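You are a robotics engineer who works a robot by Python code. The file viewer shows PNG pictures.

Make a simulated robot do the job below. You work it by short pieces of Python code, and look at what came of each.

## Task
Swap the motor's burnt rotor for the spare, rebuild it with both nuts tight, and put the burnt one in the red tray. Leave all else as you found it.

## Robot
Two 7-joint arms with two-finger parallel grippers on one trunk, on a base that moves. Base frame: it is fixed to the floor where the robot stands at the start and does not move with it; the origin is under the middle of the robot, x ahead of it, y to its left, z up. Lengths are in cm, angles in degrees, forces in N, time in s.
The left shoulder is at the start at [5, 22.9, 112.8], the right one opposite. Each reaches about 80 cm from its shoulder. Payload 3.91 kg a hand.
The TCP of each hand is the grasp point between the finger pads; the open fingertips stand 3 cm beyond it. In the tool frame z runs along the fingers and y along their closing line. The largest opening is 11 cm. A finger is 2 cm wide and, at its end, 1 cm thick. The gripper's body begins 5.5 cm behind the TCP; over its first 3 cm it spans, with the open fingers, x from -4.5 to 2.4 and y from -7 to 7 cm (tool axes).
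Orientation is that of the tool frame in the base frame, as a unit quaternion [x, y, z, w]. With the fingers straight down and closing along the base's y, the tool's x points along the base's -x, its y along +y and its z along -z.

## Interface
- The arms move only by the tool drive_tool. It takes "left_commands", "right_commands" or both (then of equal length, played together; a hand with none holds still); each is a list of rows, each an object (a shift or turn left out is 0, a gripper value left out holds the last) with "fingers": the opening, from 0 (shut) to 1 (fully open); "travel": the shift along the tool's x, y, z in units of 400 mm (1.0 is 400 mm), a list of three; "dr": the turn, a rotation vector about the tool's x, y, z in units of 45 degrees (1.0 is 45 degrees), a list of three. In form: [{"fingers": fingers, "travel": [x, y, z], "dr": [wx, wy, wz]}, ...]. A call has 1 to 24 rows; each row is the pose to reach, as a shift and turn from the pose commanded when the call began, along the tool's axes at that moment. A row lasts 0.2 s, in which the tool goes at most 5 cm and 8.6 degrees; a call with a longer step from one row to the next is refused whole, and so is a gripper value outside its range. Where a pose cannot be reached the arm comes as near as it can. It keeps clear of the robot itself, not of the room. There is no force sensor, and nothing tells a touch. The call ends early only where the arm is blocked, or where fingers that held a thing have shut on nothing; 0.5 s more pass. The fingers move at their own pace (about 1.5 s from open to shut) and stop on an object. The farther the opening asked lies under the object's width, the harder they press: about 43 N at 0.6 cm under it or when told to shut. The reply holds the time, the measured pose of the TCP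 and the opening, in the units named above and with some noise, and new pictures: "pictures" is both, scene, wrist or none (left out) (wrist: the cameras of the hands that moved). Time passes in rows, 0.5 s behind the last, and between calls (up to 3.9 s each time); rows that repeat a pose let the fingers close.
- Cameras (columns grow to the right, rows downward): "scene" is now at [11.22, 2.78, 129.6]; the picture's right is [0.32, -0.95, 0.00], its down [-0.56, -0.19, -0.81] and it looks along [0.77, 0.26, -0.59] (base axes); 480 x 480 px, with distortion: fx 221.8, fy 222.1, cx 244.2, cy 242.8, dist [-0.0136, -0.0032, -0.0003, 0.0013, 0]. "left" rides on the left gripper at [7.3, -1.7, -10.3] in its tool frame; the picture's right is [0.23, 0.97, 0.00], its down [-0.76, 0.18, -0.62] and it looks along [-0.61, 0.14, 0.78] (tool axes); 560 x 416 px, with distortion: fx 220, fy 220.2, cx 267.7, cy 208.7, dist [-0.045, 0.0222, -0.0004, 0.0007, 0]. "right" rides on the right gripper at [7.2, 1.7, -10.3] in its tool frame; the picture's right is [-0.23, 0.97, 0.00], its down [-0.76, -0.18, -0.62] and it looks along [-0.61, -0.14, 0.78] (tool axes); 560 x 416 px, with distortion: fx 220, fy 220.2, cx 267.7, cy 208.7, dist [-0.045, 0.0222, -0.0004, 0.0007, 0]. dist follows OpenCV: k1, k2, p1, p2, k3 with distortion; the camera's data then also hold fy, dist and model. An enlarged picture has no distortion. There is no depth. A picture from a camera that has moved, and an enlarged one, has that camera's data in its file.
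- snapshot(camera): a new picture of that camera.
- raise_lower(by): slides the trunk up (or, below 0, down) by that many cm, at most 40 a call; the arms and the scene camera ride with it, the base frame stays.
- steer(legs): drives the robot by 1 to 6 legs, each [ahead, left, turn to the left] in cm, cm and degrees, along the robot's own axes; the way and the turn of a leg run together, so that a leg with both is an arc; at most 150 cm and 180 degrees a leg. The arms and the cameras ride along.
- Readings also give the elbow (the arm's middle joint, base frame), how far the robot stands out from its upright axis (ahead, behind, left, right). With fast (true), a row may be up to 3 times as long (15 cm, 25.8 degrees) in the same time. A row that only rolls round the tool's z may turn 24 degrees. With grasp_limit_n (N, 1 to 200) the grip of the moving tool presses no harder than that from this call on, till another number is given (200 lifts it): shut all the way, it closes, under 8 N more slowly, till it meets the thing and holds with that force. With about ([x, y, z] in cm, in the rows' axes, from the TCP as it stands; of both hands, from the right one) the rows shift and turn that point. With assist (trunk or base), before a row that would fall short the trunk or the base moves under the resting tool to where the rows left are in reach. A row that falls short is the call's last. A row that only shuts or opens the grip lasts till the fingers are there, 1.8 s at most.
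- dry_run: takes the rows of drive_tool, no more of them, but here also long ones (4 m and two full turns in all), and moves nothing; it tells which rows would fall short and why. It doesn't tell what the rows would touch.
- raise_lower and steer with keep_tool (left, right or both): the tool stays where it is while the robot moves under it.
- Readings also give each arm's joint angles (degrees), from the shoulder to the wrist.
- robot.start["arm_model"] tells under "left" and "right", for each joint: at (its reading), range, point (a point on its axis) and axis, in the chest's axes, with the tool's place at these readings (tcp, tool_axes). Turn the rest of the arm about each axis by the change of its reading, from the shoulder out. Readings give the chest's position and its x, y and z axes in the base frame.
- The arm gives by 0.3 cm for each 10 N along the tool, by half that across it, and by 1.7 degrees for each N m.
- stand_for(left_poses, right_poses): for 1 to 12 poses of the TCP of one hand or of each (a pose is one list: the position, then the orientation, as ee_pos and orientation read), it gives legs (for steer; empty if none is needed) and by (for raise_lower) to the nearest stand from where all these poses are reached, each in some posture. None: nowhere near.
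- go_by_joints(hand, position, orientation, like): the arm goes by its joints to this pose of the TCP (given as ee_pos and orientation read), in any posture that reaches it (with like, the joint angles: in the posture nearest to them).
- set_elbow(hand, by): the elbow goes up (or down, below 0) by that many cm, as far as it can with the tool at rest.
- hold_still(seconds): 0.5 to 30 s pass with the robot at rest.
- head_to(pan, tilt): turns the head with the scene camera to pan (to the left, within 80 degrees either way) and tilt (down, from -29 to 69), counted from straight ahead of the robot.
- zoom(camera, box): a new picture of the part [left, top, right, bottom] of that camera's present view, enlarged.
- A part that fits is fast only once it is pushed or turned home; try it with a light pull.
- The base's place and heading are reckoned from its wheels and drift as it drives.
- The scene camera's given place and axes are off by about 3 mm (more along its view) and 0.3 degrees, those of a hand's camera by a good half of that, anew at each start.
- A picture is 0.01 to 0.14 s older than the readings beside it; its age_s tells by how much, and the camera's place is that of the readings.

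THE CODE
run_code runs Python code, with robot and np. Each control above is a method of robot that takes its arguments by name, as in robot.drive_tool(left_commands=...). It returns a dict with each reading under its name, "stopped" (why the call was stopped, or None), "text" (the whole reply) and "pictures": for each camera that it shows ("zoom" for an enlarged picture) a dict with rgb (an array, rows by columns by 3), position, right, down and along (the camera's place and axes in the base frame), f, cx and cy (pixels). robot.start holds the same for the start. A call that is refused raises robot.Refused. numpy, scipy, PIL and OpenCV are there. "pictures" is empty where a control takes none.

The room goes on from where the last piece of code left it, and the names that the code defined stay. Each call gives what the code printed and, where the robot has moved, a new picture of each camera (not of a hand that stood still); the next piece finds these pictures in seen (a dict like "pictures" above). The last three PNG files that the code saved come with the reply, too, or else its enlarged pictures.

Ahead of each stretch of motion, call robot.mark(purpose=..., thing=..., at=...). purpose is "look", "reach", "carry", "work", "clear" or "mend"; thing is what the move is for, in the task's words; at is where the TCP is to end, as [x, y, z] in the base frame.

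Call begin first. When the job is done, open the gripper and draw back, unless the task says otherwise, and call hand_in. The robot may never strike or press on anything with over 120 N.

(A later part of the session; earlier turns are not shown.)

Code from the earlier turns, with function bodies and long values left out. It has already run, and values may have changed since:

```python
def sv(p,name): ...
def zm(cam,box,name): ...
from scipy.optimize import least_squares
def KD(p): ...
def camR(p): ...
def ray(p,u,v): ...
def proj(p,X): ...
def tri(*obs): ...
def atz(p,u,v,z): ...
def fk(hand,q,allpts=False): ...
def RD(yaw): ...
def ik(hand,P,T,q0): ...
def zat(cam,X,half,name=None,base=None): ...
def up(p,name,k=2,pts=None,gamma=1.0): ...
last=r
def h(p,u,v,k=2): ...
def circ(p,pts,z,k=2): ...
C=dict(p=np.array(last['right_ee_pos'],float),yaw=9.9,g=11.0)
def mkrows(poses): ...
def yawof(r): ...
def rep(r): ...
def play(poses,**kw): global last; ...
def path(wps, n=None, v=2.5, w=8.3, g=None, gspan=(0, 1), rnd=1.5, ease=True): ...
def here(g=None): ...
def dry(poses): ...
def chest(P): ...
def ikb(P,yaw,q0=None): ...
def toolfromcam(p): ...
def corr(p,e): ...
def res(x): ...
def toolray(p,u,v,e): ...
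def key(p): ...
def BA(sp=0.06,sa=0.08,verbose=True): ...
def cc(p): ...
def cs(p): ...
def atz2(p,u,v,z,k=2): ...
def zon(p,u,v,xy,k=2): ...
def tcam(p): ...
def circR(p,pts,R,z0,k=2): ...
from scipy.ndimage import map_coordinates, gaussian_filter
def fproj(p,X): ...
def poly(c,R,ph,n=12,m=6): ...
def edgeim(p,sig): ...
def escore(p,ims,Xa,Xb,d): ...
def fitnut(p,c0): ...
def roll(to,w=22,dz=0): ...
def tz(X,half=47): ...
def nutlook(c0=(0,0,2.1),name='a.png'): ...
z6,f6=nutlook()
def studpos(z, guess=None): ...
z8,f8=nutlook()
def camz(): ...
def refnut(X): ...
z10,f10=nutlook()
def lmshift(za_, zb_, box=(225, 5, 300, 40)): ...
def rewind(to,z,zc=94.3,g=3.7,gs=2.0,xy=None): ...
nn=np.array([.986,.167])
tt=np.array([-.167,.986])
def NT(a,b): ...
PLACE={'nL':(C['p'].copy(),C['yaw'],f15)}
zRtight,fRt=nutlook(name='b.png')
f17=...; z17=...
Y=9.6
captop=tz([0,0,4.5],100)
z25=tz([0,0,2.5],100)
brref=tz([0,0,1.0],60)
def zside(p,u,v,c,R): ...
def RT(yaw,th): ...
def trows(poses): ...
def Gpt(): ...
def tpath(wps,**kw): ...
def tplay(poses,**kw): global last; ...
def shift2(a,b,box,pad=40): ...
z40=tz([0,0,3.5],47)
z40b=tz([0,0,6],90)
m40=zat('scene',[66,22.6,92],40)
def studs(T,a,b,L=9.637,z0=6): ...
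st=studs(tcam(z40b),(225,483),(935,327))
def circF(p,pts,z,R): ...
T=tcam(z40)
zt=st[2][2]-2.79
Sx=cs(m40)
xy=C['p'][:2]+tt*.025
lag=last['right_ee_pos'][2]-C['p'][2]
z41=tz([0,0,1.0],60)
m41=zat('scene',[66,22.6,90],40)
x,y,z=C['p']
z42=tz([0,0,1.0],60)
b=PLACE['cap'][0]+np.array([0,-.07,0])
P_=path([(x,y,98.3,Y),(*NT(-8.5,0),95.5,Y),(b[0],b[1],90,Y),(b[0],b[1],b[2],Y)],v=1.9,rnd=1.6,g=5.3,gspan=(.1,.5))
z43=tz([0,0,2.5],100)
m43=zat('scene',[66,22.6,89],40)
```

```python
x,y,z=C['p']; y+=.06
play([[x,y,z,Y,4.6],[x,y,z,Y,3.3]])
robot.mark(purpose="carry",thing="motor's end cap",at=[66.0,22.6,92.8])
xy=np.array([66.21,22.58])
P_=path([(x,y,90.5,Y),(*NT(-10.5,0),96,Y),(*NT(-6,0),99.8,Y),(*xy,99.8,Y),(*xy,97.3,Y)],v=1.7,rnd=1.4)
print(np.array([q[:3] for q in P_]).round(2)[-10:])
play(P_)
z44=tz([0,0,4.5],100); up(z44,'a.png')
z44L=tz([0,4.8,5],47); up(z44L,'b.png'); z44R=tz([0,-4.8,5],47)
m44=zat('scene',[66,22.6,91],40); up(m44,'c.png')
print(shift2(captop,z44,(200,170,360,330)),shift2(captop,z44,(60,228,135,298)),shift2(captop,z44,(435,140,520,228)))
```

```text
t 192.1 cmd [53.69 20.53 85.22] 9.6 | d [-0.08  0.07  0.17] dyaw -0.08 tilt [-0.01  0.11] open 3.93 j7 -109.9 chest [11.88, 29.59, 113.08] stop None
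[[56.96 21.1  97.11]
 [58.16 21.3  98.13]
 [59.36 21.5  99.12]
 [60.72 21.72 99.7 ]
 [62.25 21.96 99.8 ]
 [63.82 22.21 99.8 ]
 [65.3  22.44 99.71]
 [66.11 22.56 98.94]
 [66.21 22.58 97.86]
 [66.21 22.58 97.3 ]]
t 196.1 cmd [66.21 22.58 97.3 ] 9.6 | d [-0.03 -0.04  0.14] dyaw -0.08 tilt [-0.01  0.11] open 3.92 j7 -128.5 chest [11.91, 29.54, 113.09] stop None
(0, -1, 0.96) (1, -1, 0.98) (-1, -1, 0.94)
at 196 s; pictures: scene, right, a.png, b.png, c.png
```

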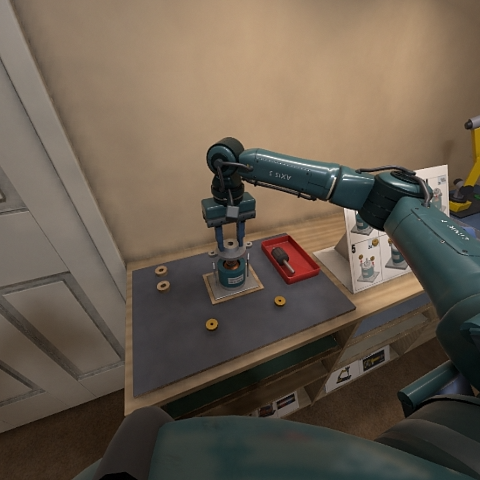

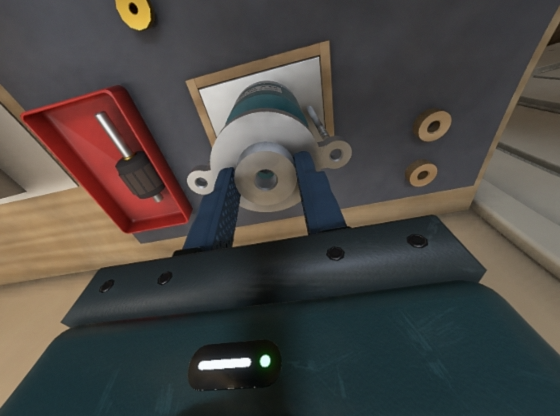

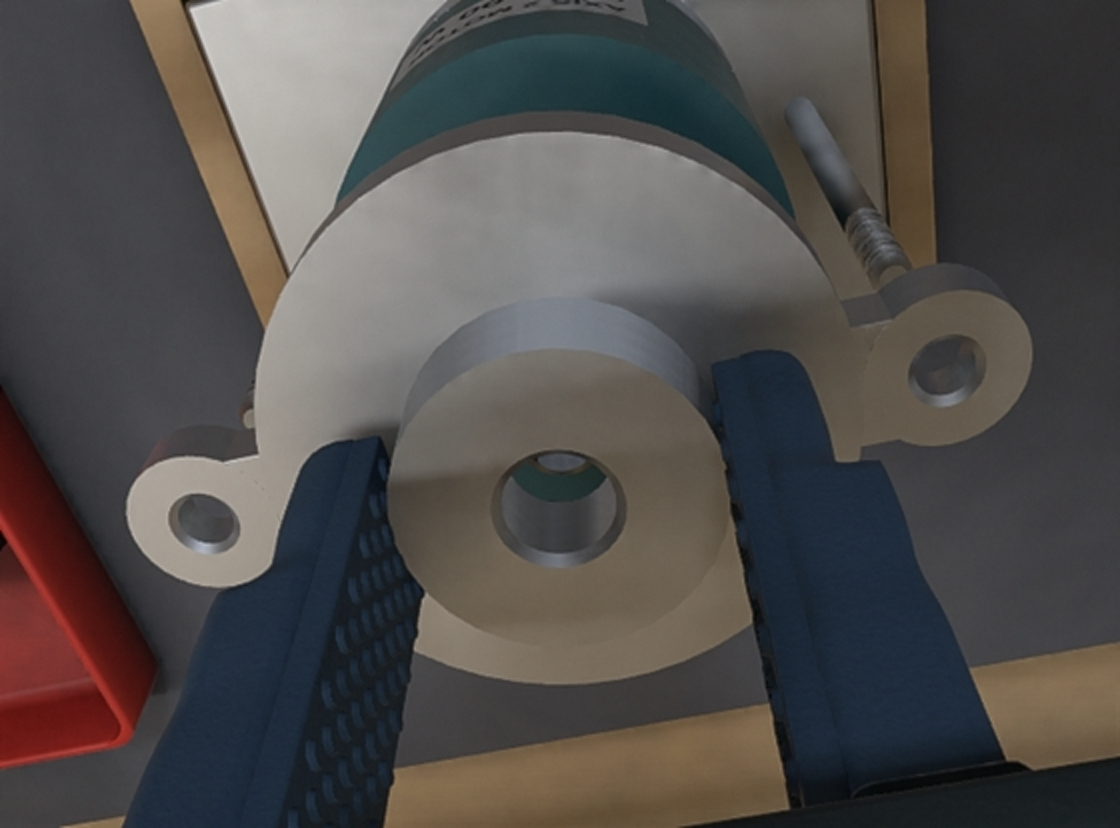

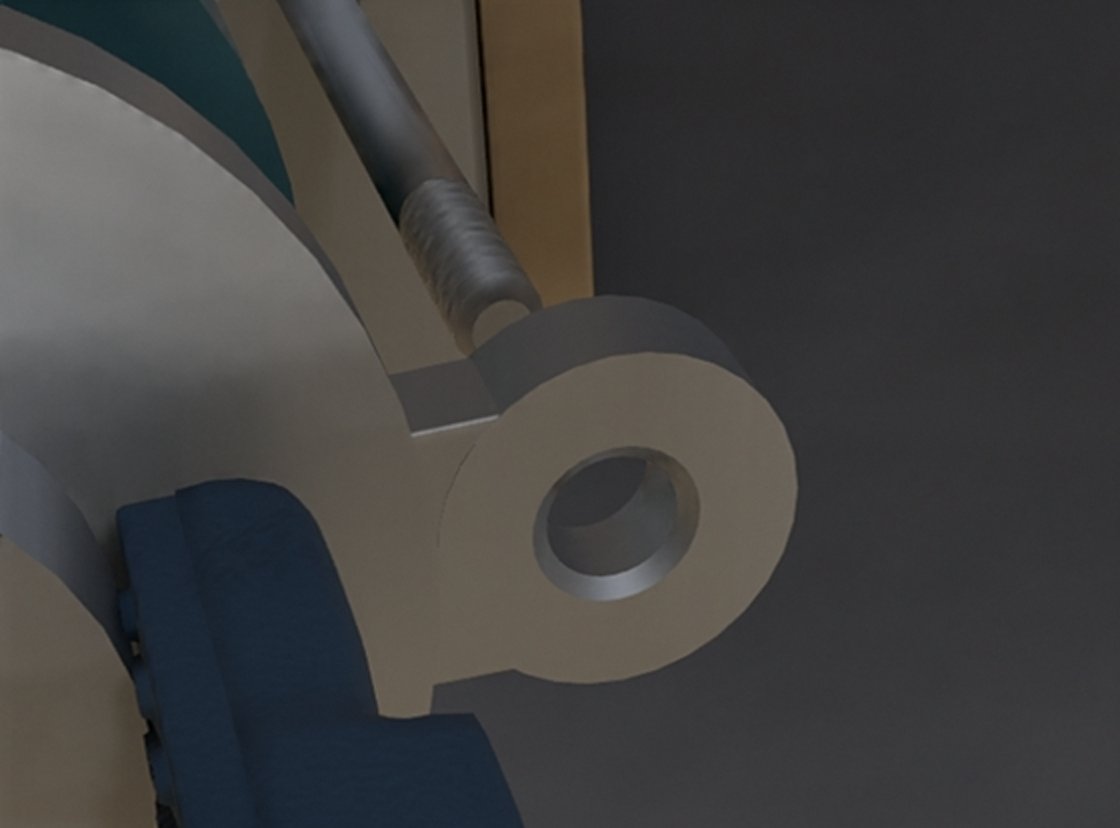

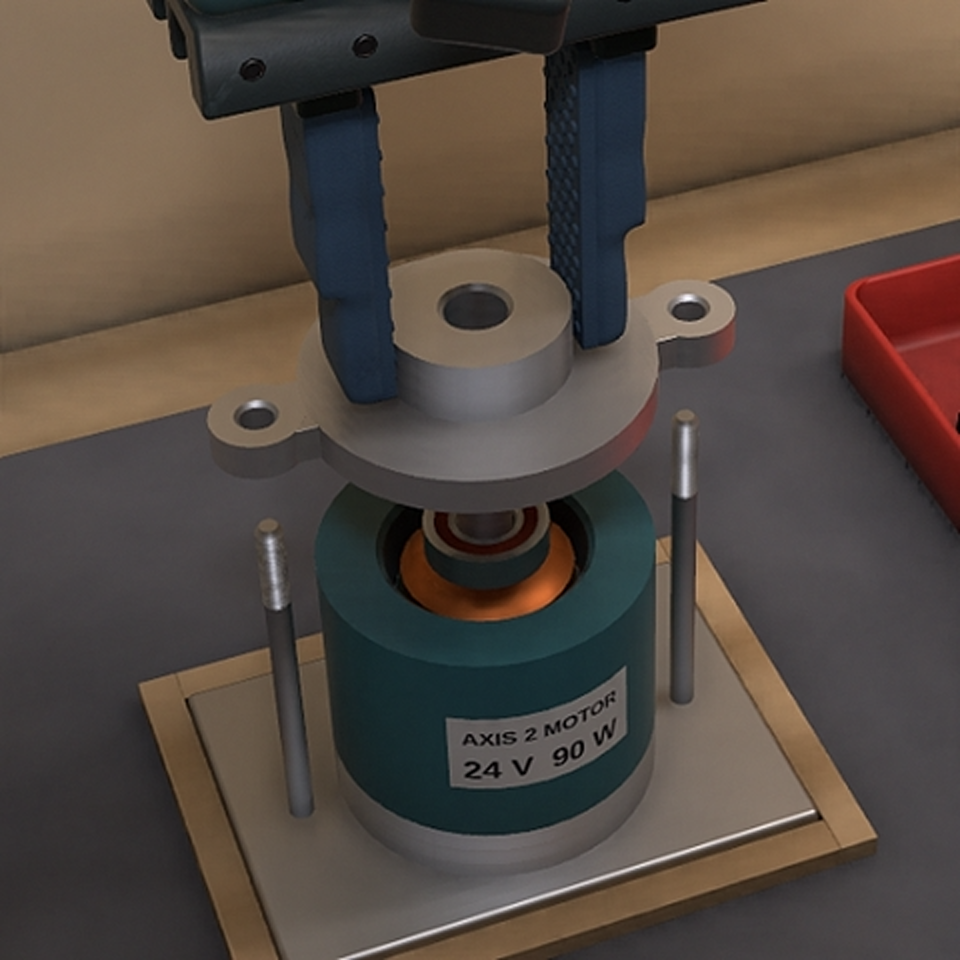

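```python
T=tcam(z44)
ears=studs(T,(205,524),(947,371),z0=3.4); print('ears',ears)
print('studs',studs(T,(255,418),(895,279),z0=6.5))
for z in (6.45,6.55): print(atz2(tcam(z44L),503,329,z))
print('hub hole',atz2(T,559,509,ears[2][2]-1.5))
print('shaft',circF(T,[(535,459),(548,470),(562,472),(576,469),(588,459)],3.7,.455))
```

```text
ears (array([ 0.09 , -4.838,  3.371]), array([0.062, 4.799, 3.371]), array([ 0.076, -0.019,  3.371]))
studs (array([ 0.065, -4.82 ,  6.453]), array([0.029, 4.817, 6.453]), array([ 4.700e-02, -2.000e-03,  6.453e+00]))
[0.02833714 4.80478904 6.45      ]
[-0.01456431  4.82281222  6.55      ]
hub hole [ 0.12432427 -0.00201643  1.871     ]
shaft (array([ 0.047, -0.007]), np.float64(0.018))
at 196 s; pictures: none, as the robot has not moved
```

```python
xy=C['p'][:2]+nn*.04+tt*.01
play([[*xy,z,Y,None] for z in (97.1,96.8,96.4,95.9,95.45,95.15,94.85,94.5,94.1)])
lag=last['right_ee_pos'][2]-C['p'][2]
z45=tz([0,0,2.5],100); up(z45,'b.png')
if lag<0.4:
    play([[*xy,z,Y,None] for z in (93.85,93.55,93.2,92.9,92.65,92.45)])
z46=tz([0,0,2.5],100); up(z46,'a.png')
m46=zat('scene',[66,22.6,90],40); up(m46,'c.png')
```

```text
t 198.3 cmd [66.25 22.6  94.1 ] 9.6 | d [0.05 0.06 0.06] dyaw -0.08 tilt [-0.01  0.11] open 3.92 j7 -128.5 chest [11.9, 29.55, 113.09] stop None
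t 199.6 cmd [66.25 22.6  92.45] 9.6 | d [-0.07  0.02  0.45] dyaw -0.08 tilt [0.1  0.12] open 3.92 j7 -128.7 chest [11.94, 29.56, 113.34] stop None
at 200 s; pictures: scene, right, b.png, a.png, c.png
```

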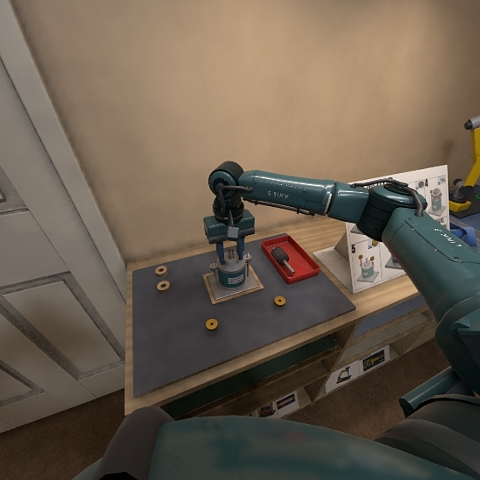

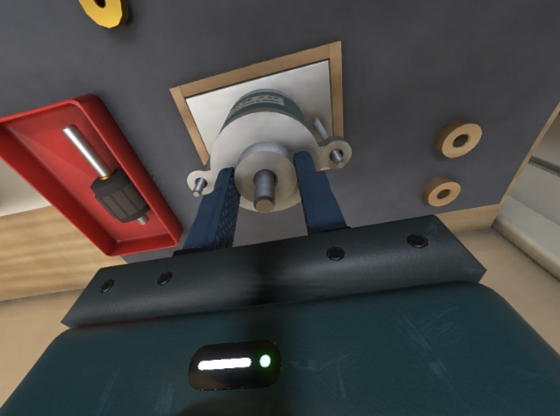

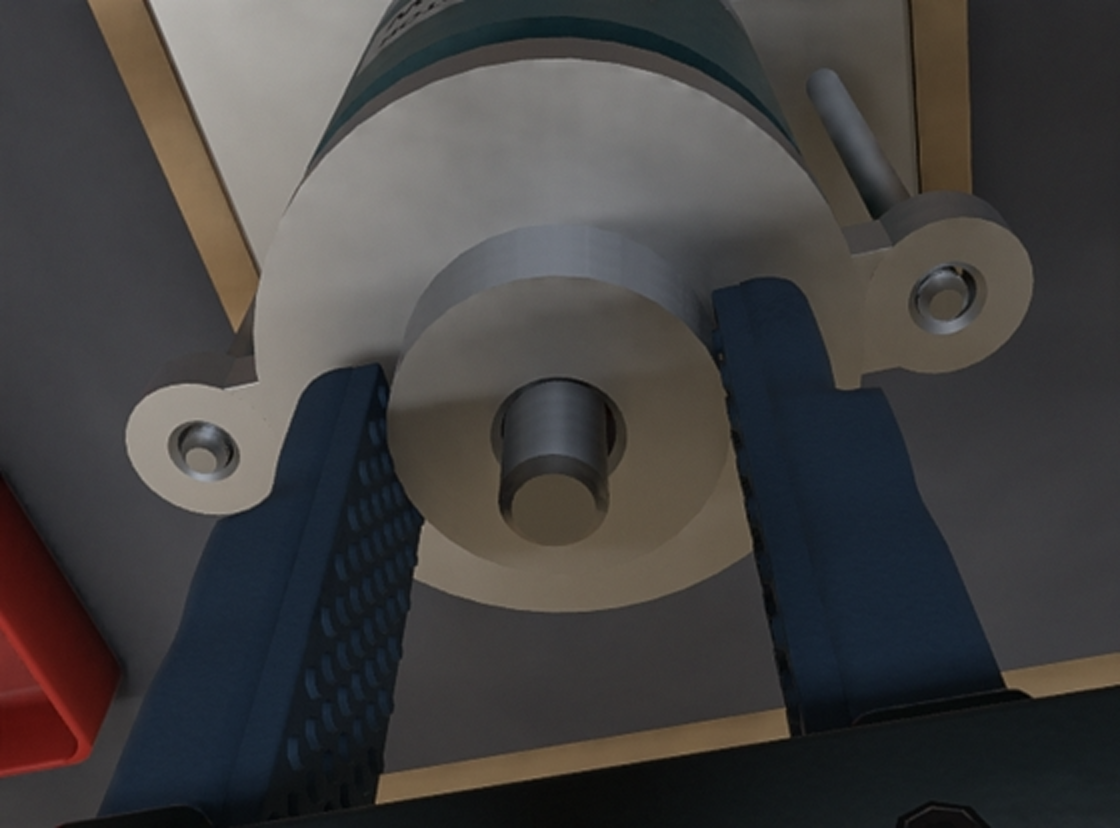

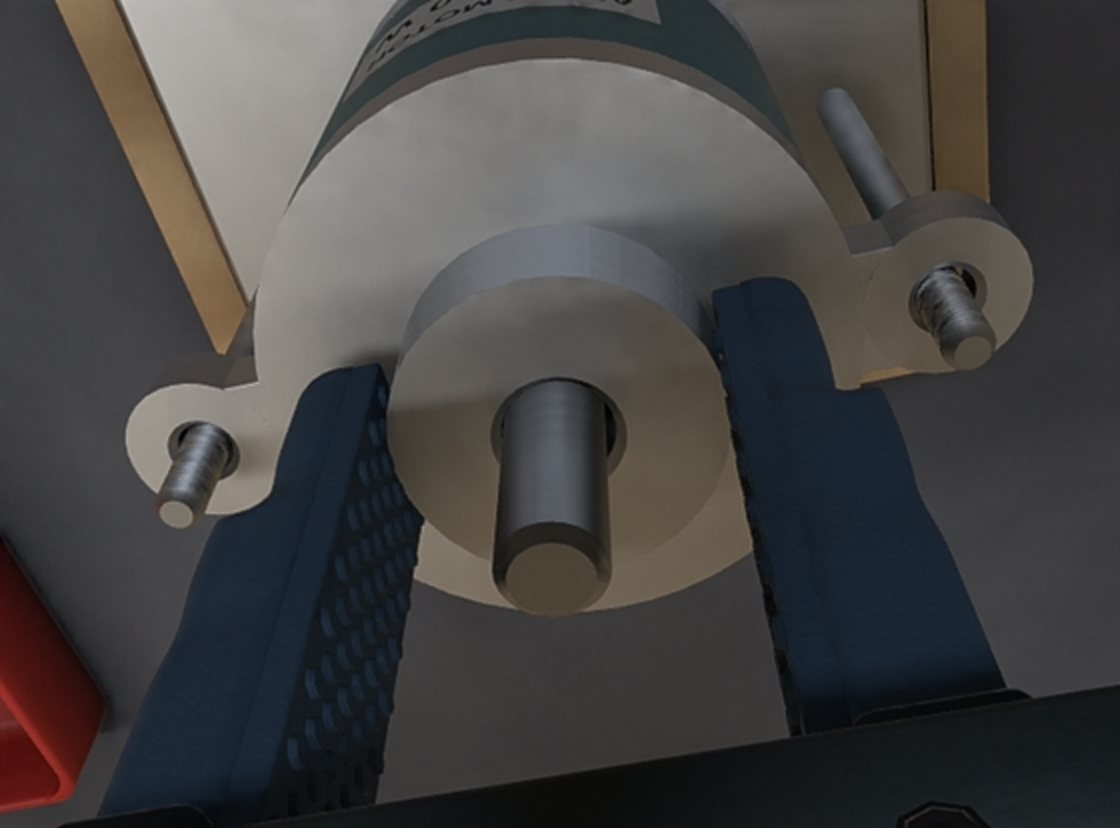

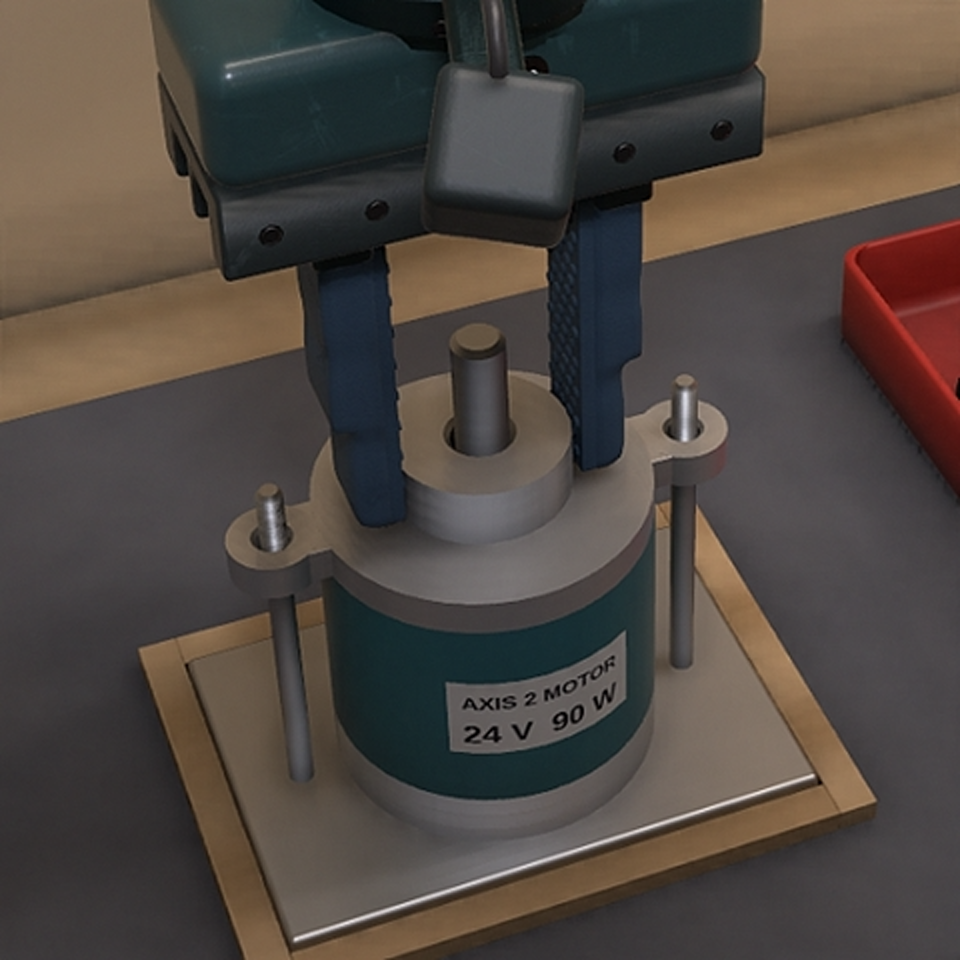

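```python
print(studs(tcam(z46),(176,514),(973,352),z0=2), studs(tcam(z46),(204,451),(947,298),z0=3.4)[2])
x,y,z=C['p']
play([[x,y,92.75,Y,None],[x,y,92.75,Y,5.0]])
z47=tz([0,0,2.5],100); up(z47,'b.png')
robot.mark(purpose="reach",thing="right nut",at=[56.05,11.9,84.8])
b=PLACE['nR'][0]
P_=path([(x,y,98.3,Y),(*NT(-7.5,-5.5),96,Y),(b[0],b[1],90,10),(b[0],b[1],b[2],10)],v=1.9,rnd=1.6,g=4.0,gspan=(.3,.8))
play(P_)
z48,f48=nutlook()
m48=zat('scene',[66,22.6,89],40); up(m48,'c.png')
```

```text
(array([ 0.04 , -4.886,  2.007]), array([0.055, 4.751, 2.007]), array([ 0.047, -0.068,  2.007])) [ 0.077 -0.025  3.378]
t 200.3 cmd [66.25 22.6  92.75] 9.6 | d [-0.1   0.06  0.02] dyaw -0.08 tilt [0.1  0.12] open 5.04 j7 -128.6 chest [11.99, 29.56, 113.32] stop None
t 204.3 cmd [56.18 11.84 84.72] 10.0 | d [-0.15 -0.03  0.19] dyaw 0.1 tilt [-0.1  -0.12] open 4.12 j7 -125.0 chest [11.99, 29.56, 113.33] stop None
nut in tool (array([-0.124,  0.02 ,  2.117]), np.float64(14.6), np.float64(1.162)) world [56.11 11.84 82.8 ] tool-cmd [-0.18 -0.03  0.19] tilt [-0.13 -0.08] yaw 10.05
at 204 s; pictures: scene, right, b.png, a.png, c.png
```

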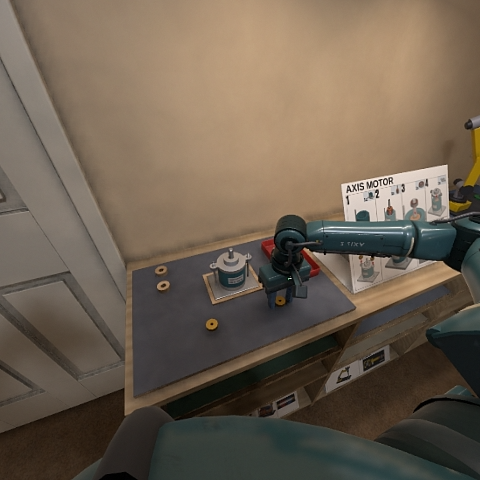

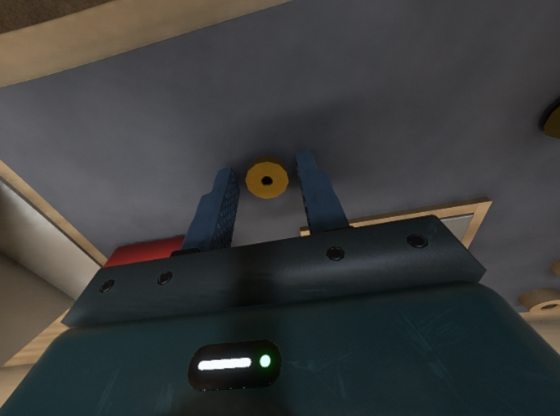

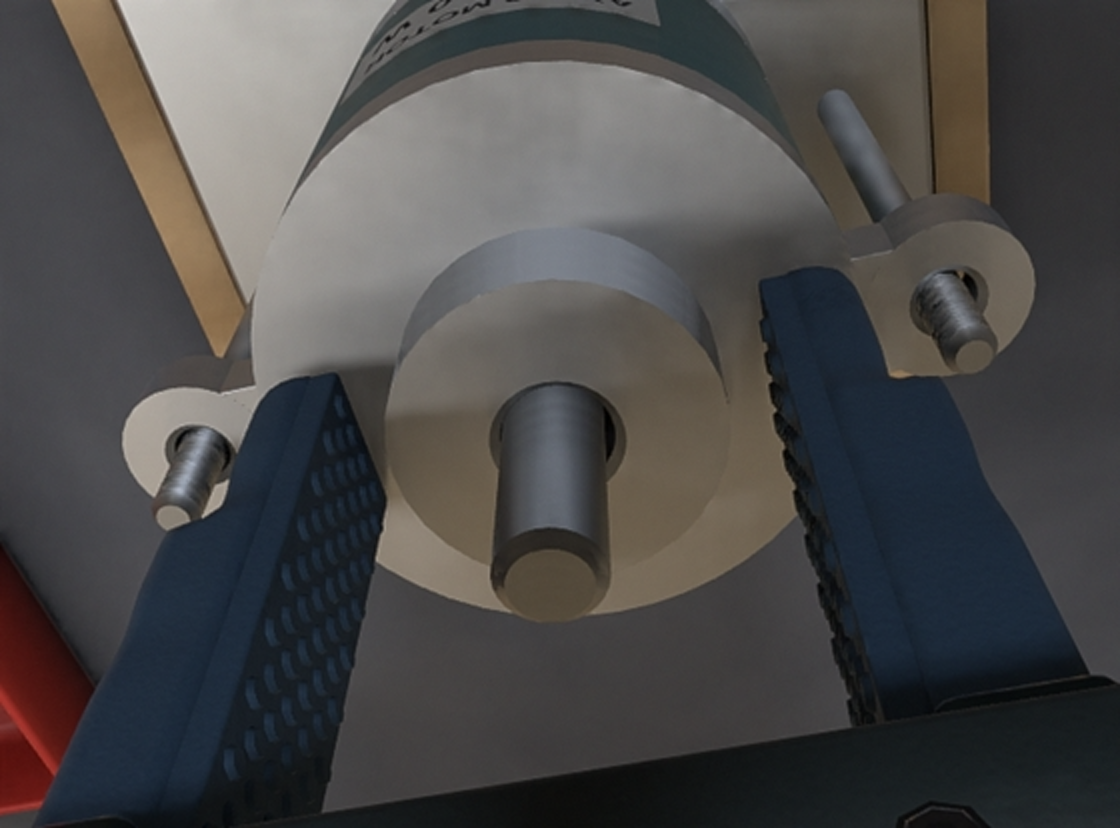

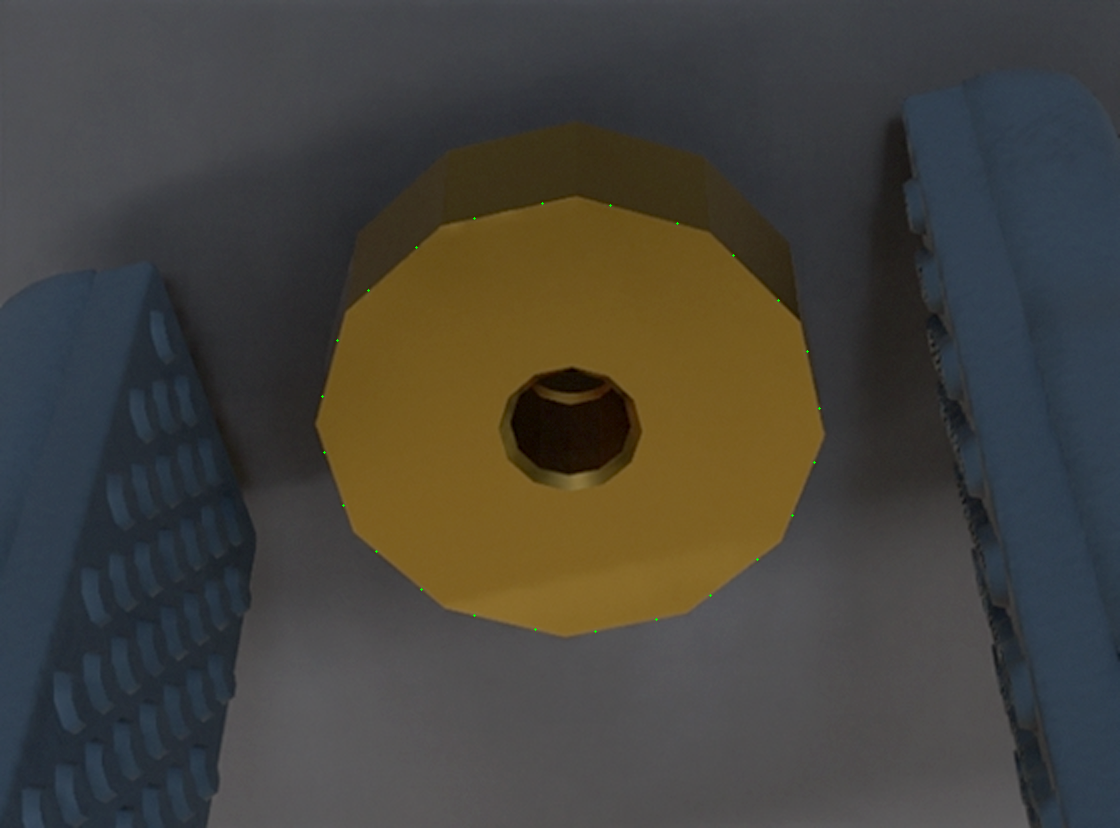

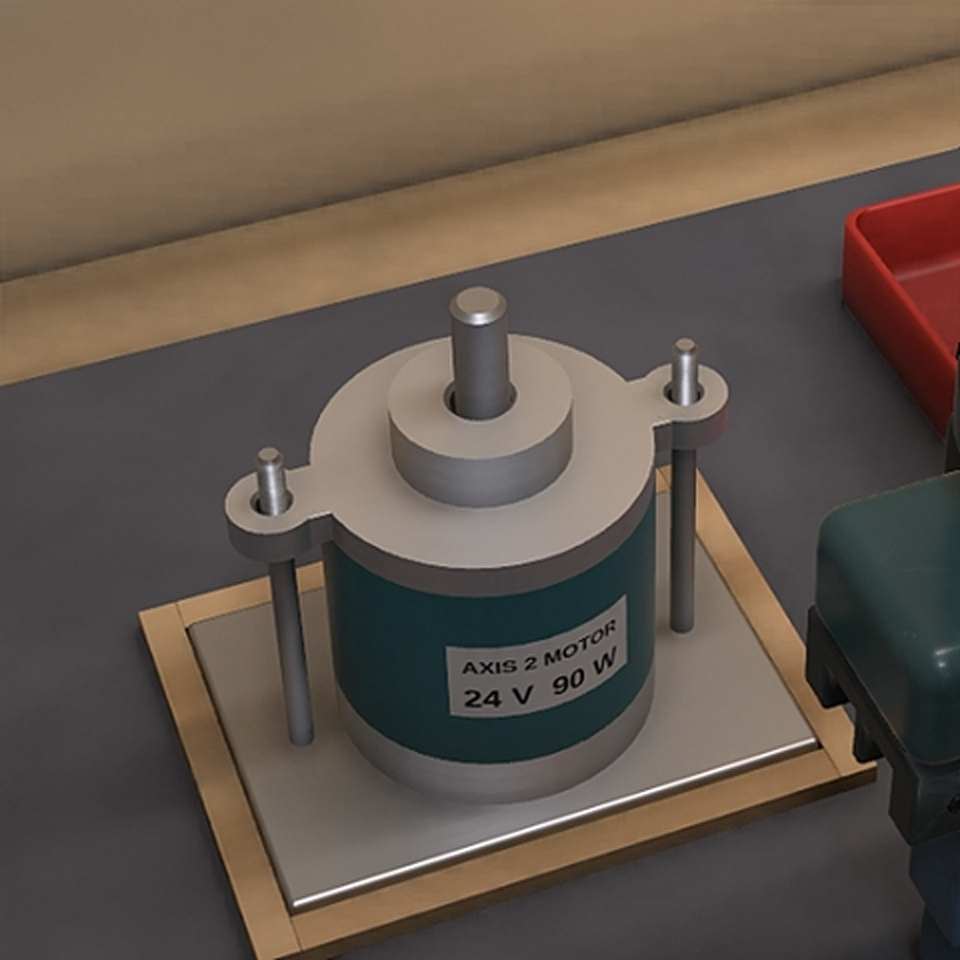

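```python
d=RD(10)@np.r_[f48[0][0],f48[0][1]+.02,0]; x,y,z=C['p']+d
play([[x,y,z,10,3.3],[x,y,z,10,2.0]])
robot.mark(purpose="carry",thing="right nut",at=[66.85,17.9,93.7])
xy=np.array([67.05,17.82])
P_=path([(x,y,90,12),(*NT(-6,-7),97.3,32),(*xy,98.8,44),(*xy,97.6,44)],v=1.8,rnd=1.3)
print(robot.dry_run(right_commands=mkrows(P_))['text'])
play(P_)
z49,f49=nutlook()
z49b=tz([0,2.5,6.7],70); up(z49b,'b.png')
m49=zat('scene',[66,22.6,92],40); up(m49,'c.png')
```

```text
t 205.0 cmd [56.3  11.9  84.72] 10 | d [-0.11 -0.04  0.14] dyaw 0.1 tilt [-0.1  -0.12] open 2.66 j7 -125.1 chest [11.89, 29.63, 113.17] stop None
every row is in reach
t 208.4 cmd [67.05 17.82 97.6 ] 44.0 | d [0.   0.06 0.14] dyaw -0.06 tilt [-0.06 -0.15] open 2.65 j7 -167.9 chest [11.96, 29.68, 112.7] stop None
nut in tool (array([-0.06 , -0.023,  2.104]), np.float64(14.3), np.float64(0.914)) world [66.93 17.84 95.62] tool-cmd [-0.17  0.01  0.12] tilt [-0.13 -0.17] yaw 43.96
at 208 s; pictures: scene, right, a.png, b.png, c.png
```

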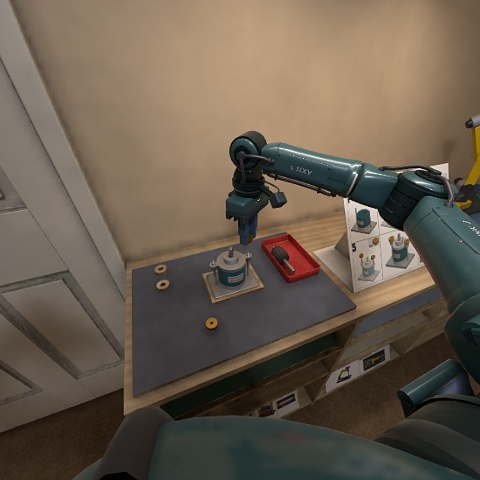

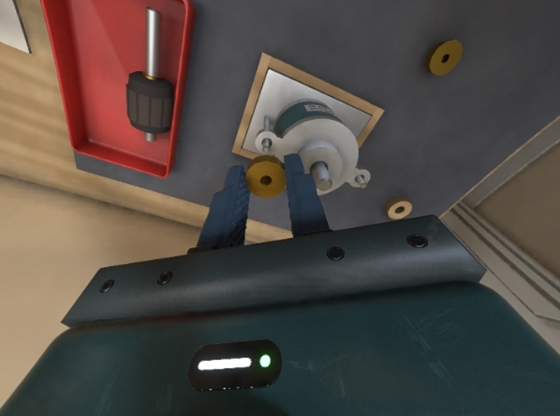

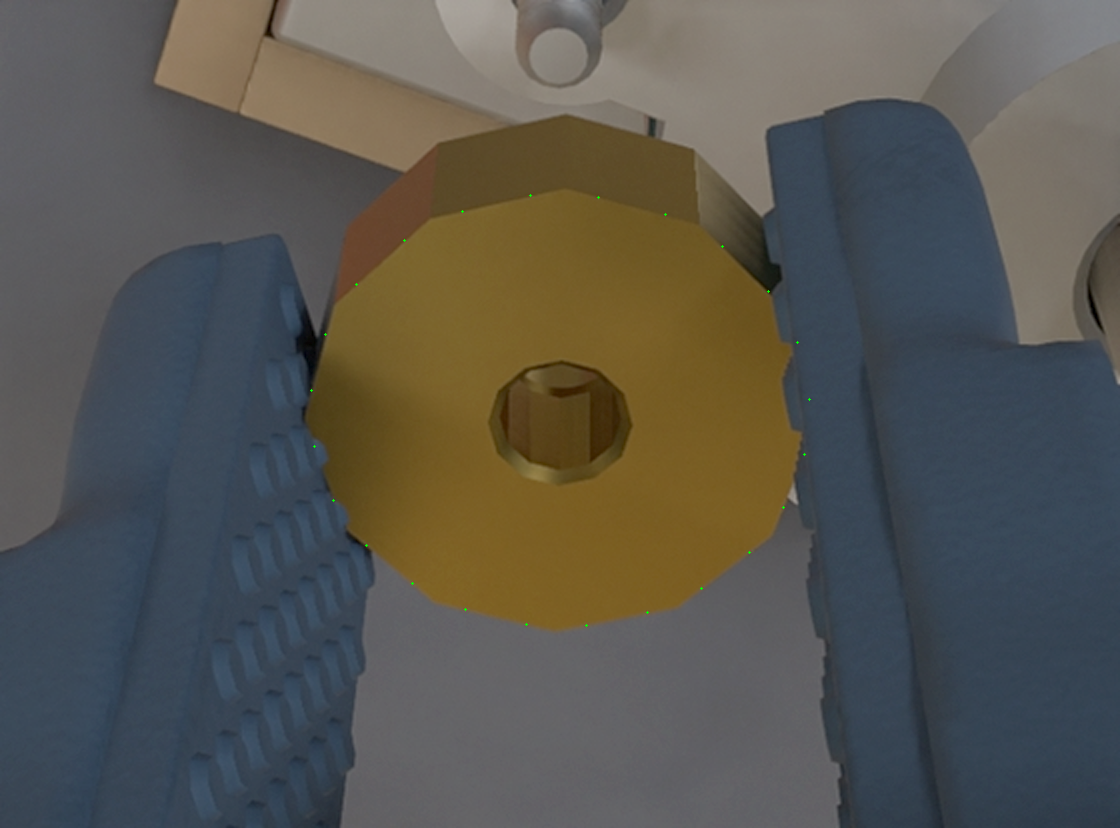

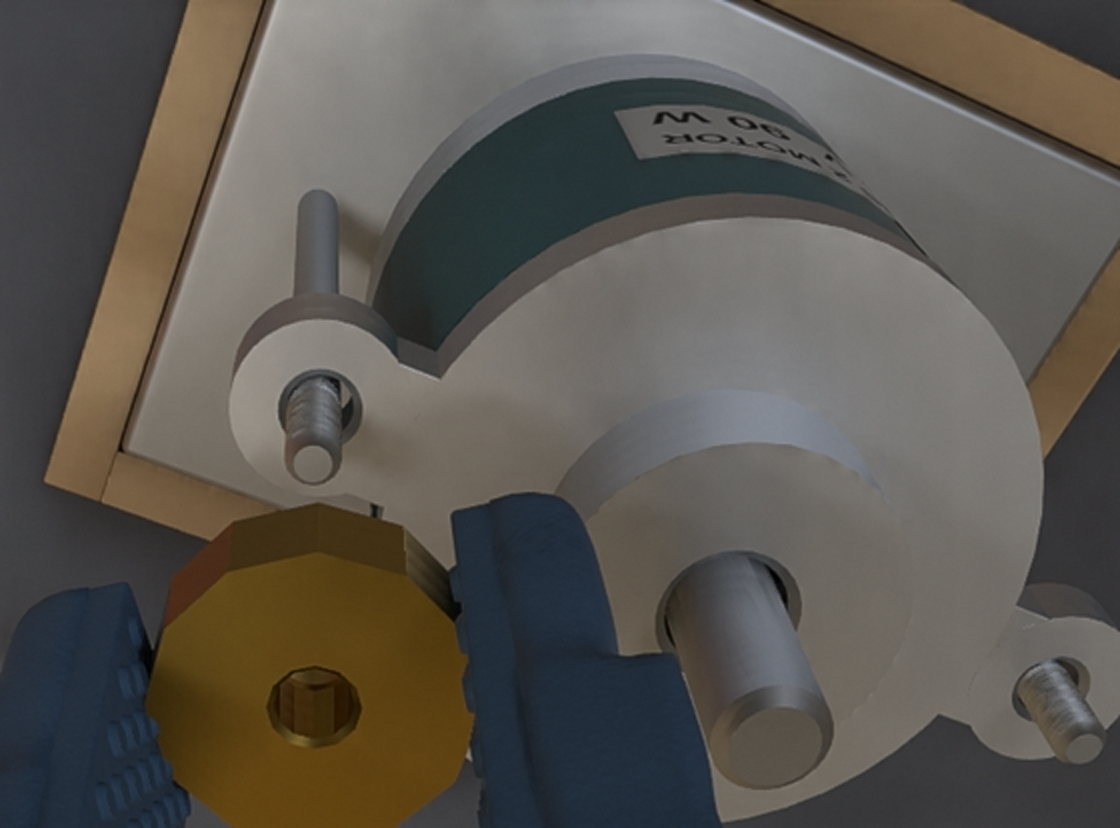

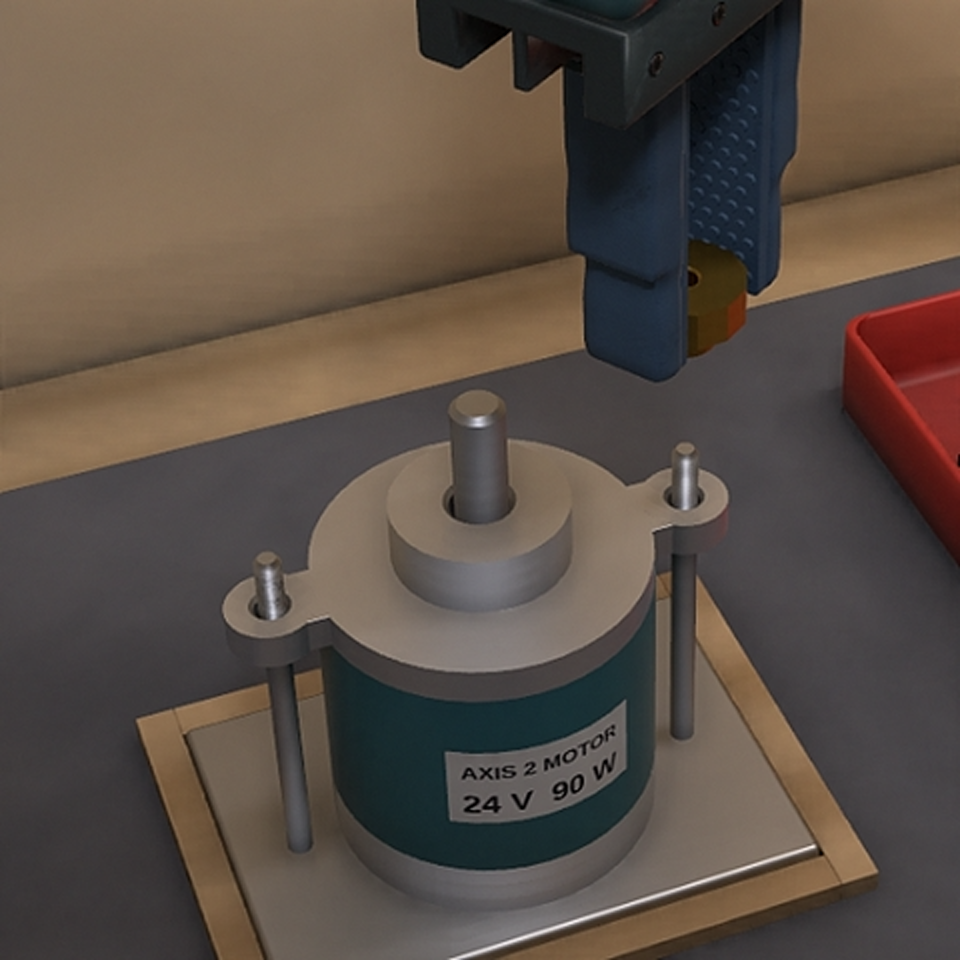

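```python
st=studs(tcam(z49b),(312,463),(1084,749),z0=6.8); print(st, atz2(tcam(z49),558,55,6.8))
s_=(st[0]+atz2(tcam(z49),558,55,6.8))/2
d=RD(C['yaw'])@np.r_[s_[:2]-f49[0][:2],0]; print(d); assert np.linalg.norm(d)<.3
xy=C['p'][:2]+d[:2]
play([[*xy,z,44,None] for z in (97.2,96.4,95.6,95.0,94.7,94.45,94.15,93.85,93.6,93.45)])
z50,f50=nutlook()
m50=zat('scene',[66,22.6,91],40); up(m50,'c.png')
```

```text
(array([ 0.072, -0.04 ,  6.761]), array([-5.382,  7.905,  6.761]), array([-2.655,  3.932,  6.761])) [ 0.05444157 -0.04103424  6.8       ]
[-0.0764692  -0.09819711  0.        ]
t 210.6 cmd [66.97 17.72 93.45] 44 | d [-0.1   0.16  0.24] dyaw -0.06 tilt [-0.06 -0.15] open 2.65 j7 -167.9 chest [11.96, 29.7, 112.7] stop None
nut in tool (array([-0.064, -0.024,  2.093]), np.float64(14.3), np.float64(0.905)) world [66.87 18.03 91.65] tool-cmd [-0.16  0.29  0.29] tilt [-0.17 -0.14] yaw 43.96
at 211 s; pictures: scene, right, a.png, c.png
```

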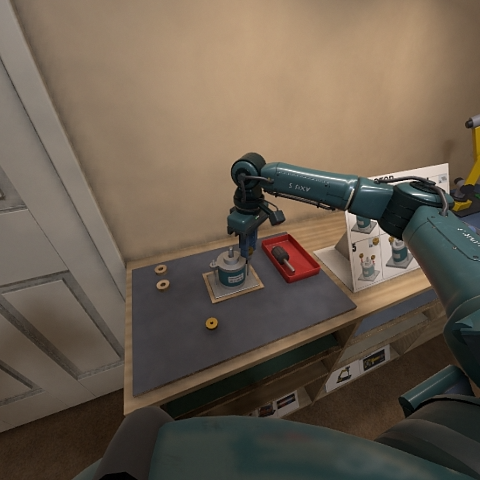

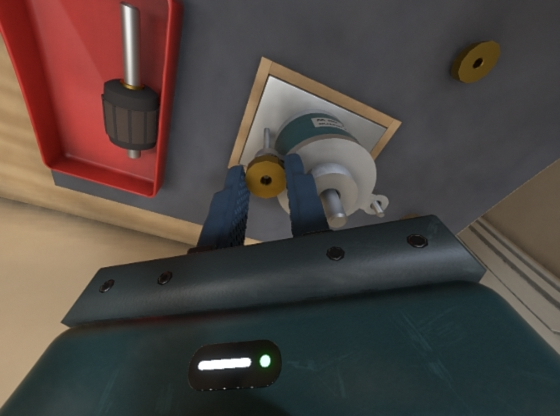

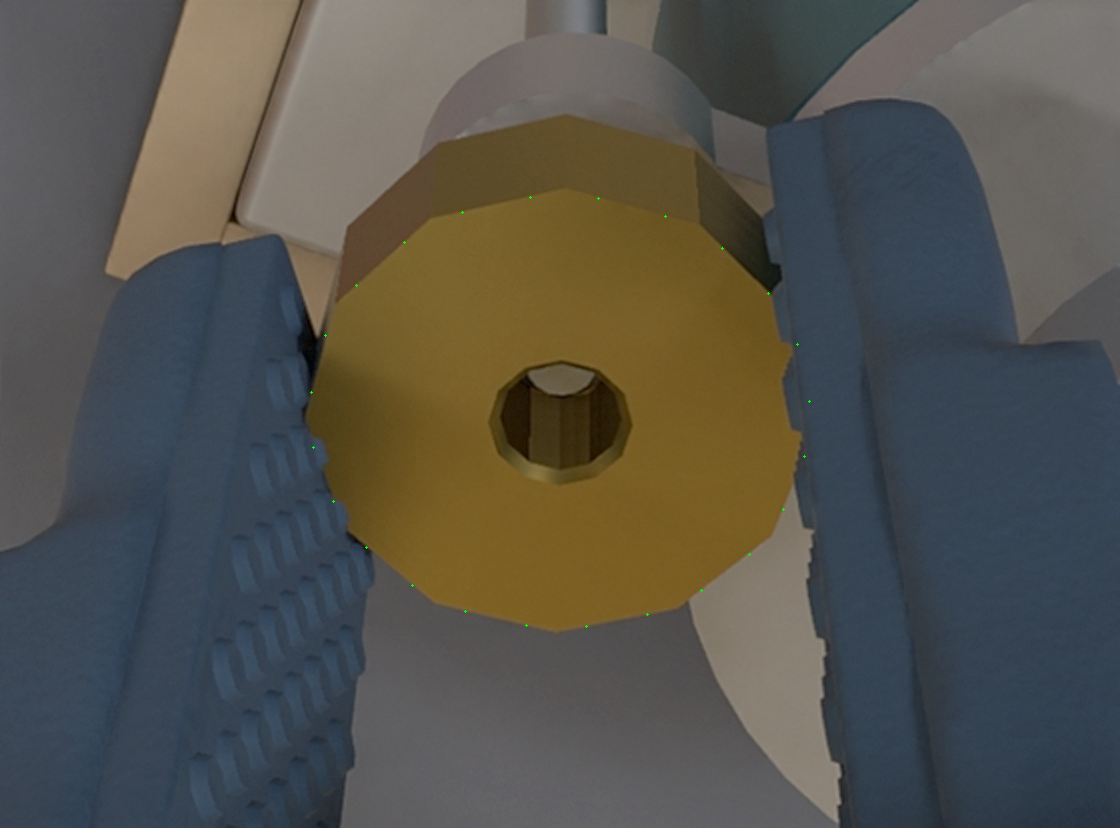

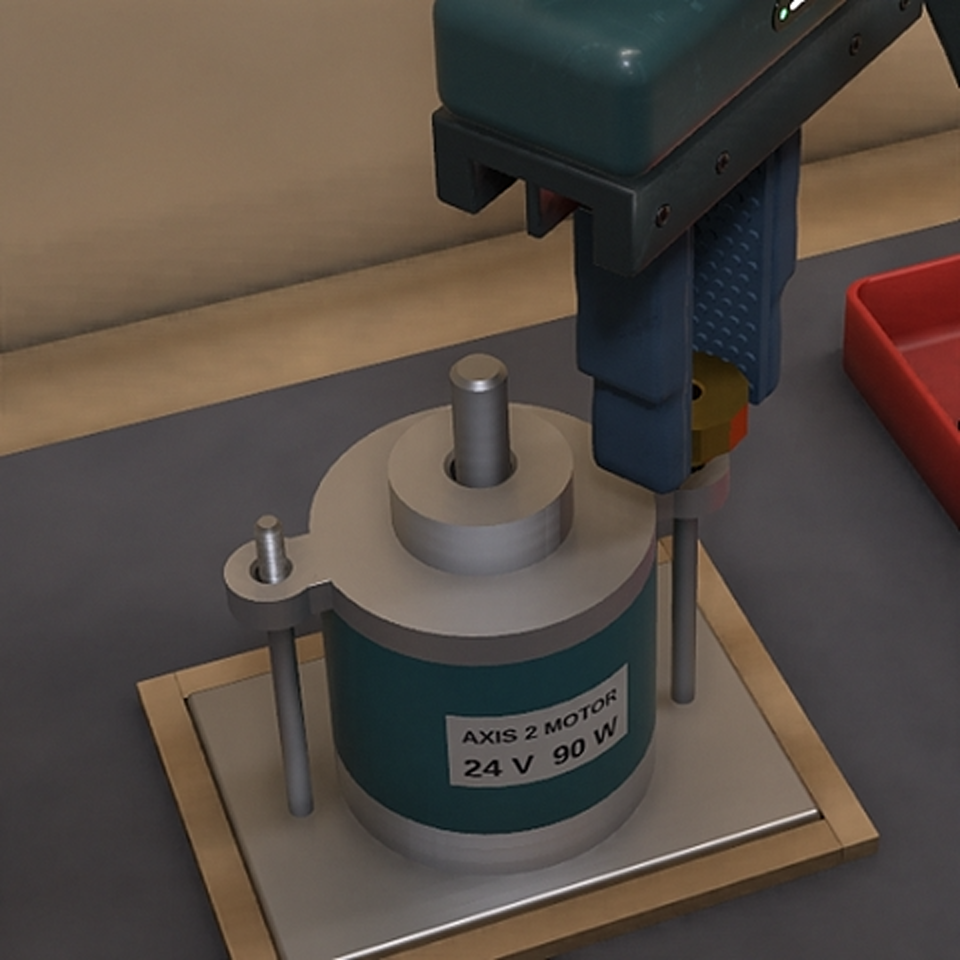

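```python
def depth(z,f):
    # lower edge of the stud's end against the hole's centre, px: about +4 tight, -14 at the thread's start
    t=tcam(z); u,v=fproj(t,np.array([f[0]]))[0]; im=np.asarray(z['rgb']).astype(float)
    vs=np.arange(v-26,v+16,.1); prof=np.mean([map_coordinates(im[...,2],[vs,np.full_like(vs,u+k)],order=1) for k in range(-3,4)],axis=0)
    g=-np.gradient(gaussian_filter(prof,6)); return round(vs[np.argmax(g)]-v,1)
print('tight',depth(zRtight,fRt),depth(z6,f6),'1 stroke',depth(z8,f8),'2',depth(z10,f10),'4',depth(z17,f17),'now',depth(z50,f50))
robot.mark(purpose="work",thing="right nut",at=[66.85,17.9,93.25])
P_=roll(-286,w=19,dz=-0.1); n=len(P_)
for i,q in enumerate(P_):
    a=min(1,(i+1)/8); q[0]+=.05*a; q[1]+=.08*a
play(P_)
z51,f51=nutlook(); print(depth(z51,f51))
m51=zat('scene',[66,22.6,91],40); up(m51,'c.png')
```

```text
tight 3.9 3.9 1 stroke -1.1 2 -5.0 4 -13.5 now -15.1
t 215.0 cmd [67.02 17.8  93.35] -286.0 | d [-0.15  0.01  0.21] dyaw -0.35 tilt [ 0.16 -0.02] open 2.65 j7 161.8 chest [11.94, 29.69, 112.71] stop None
nut in tool (array([-0.083, -0.03 ,  2.129]), np.float64(14.3), np.float64(0.921)) world [66.84 17.94 91.5 ] tool-cmd [-0.24  0.07  0.27] tilt [ 0.08 -0.  ] yaw 73.65
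-10.7
at 215 s; pictures: scene, right, a.png, c.png
```

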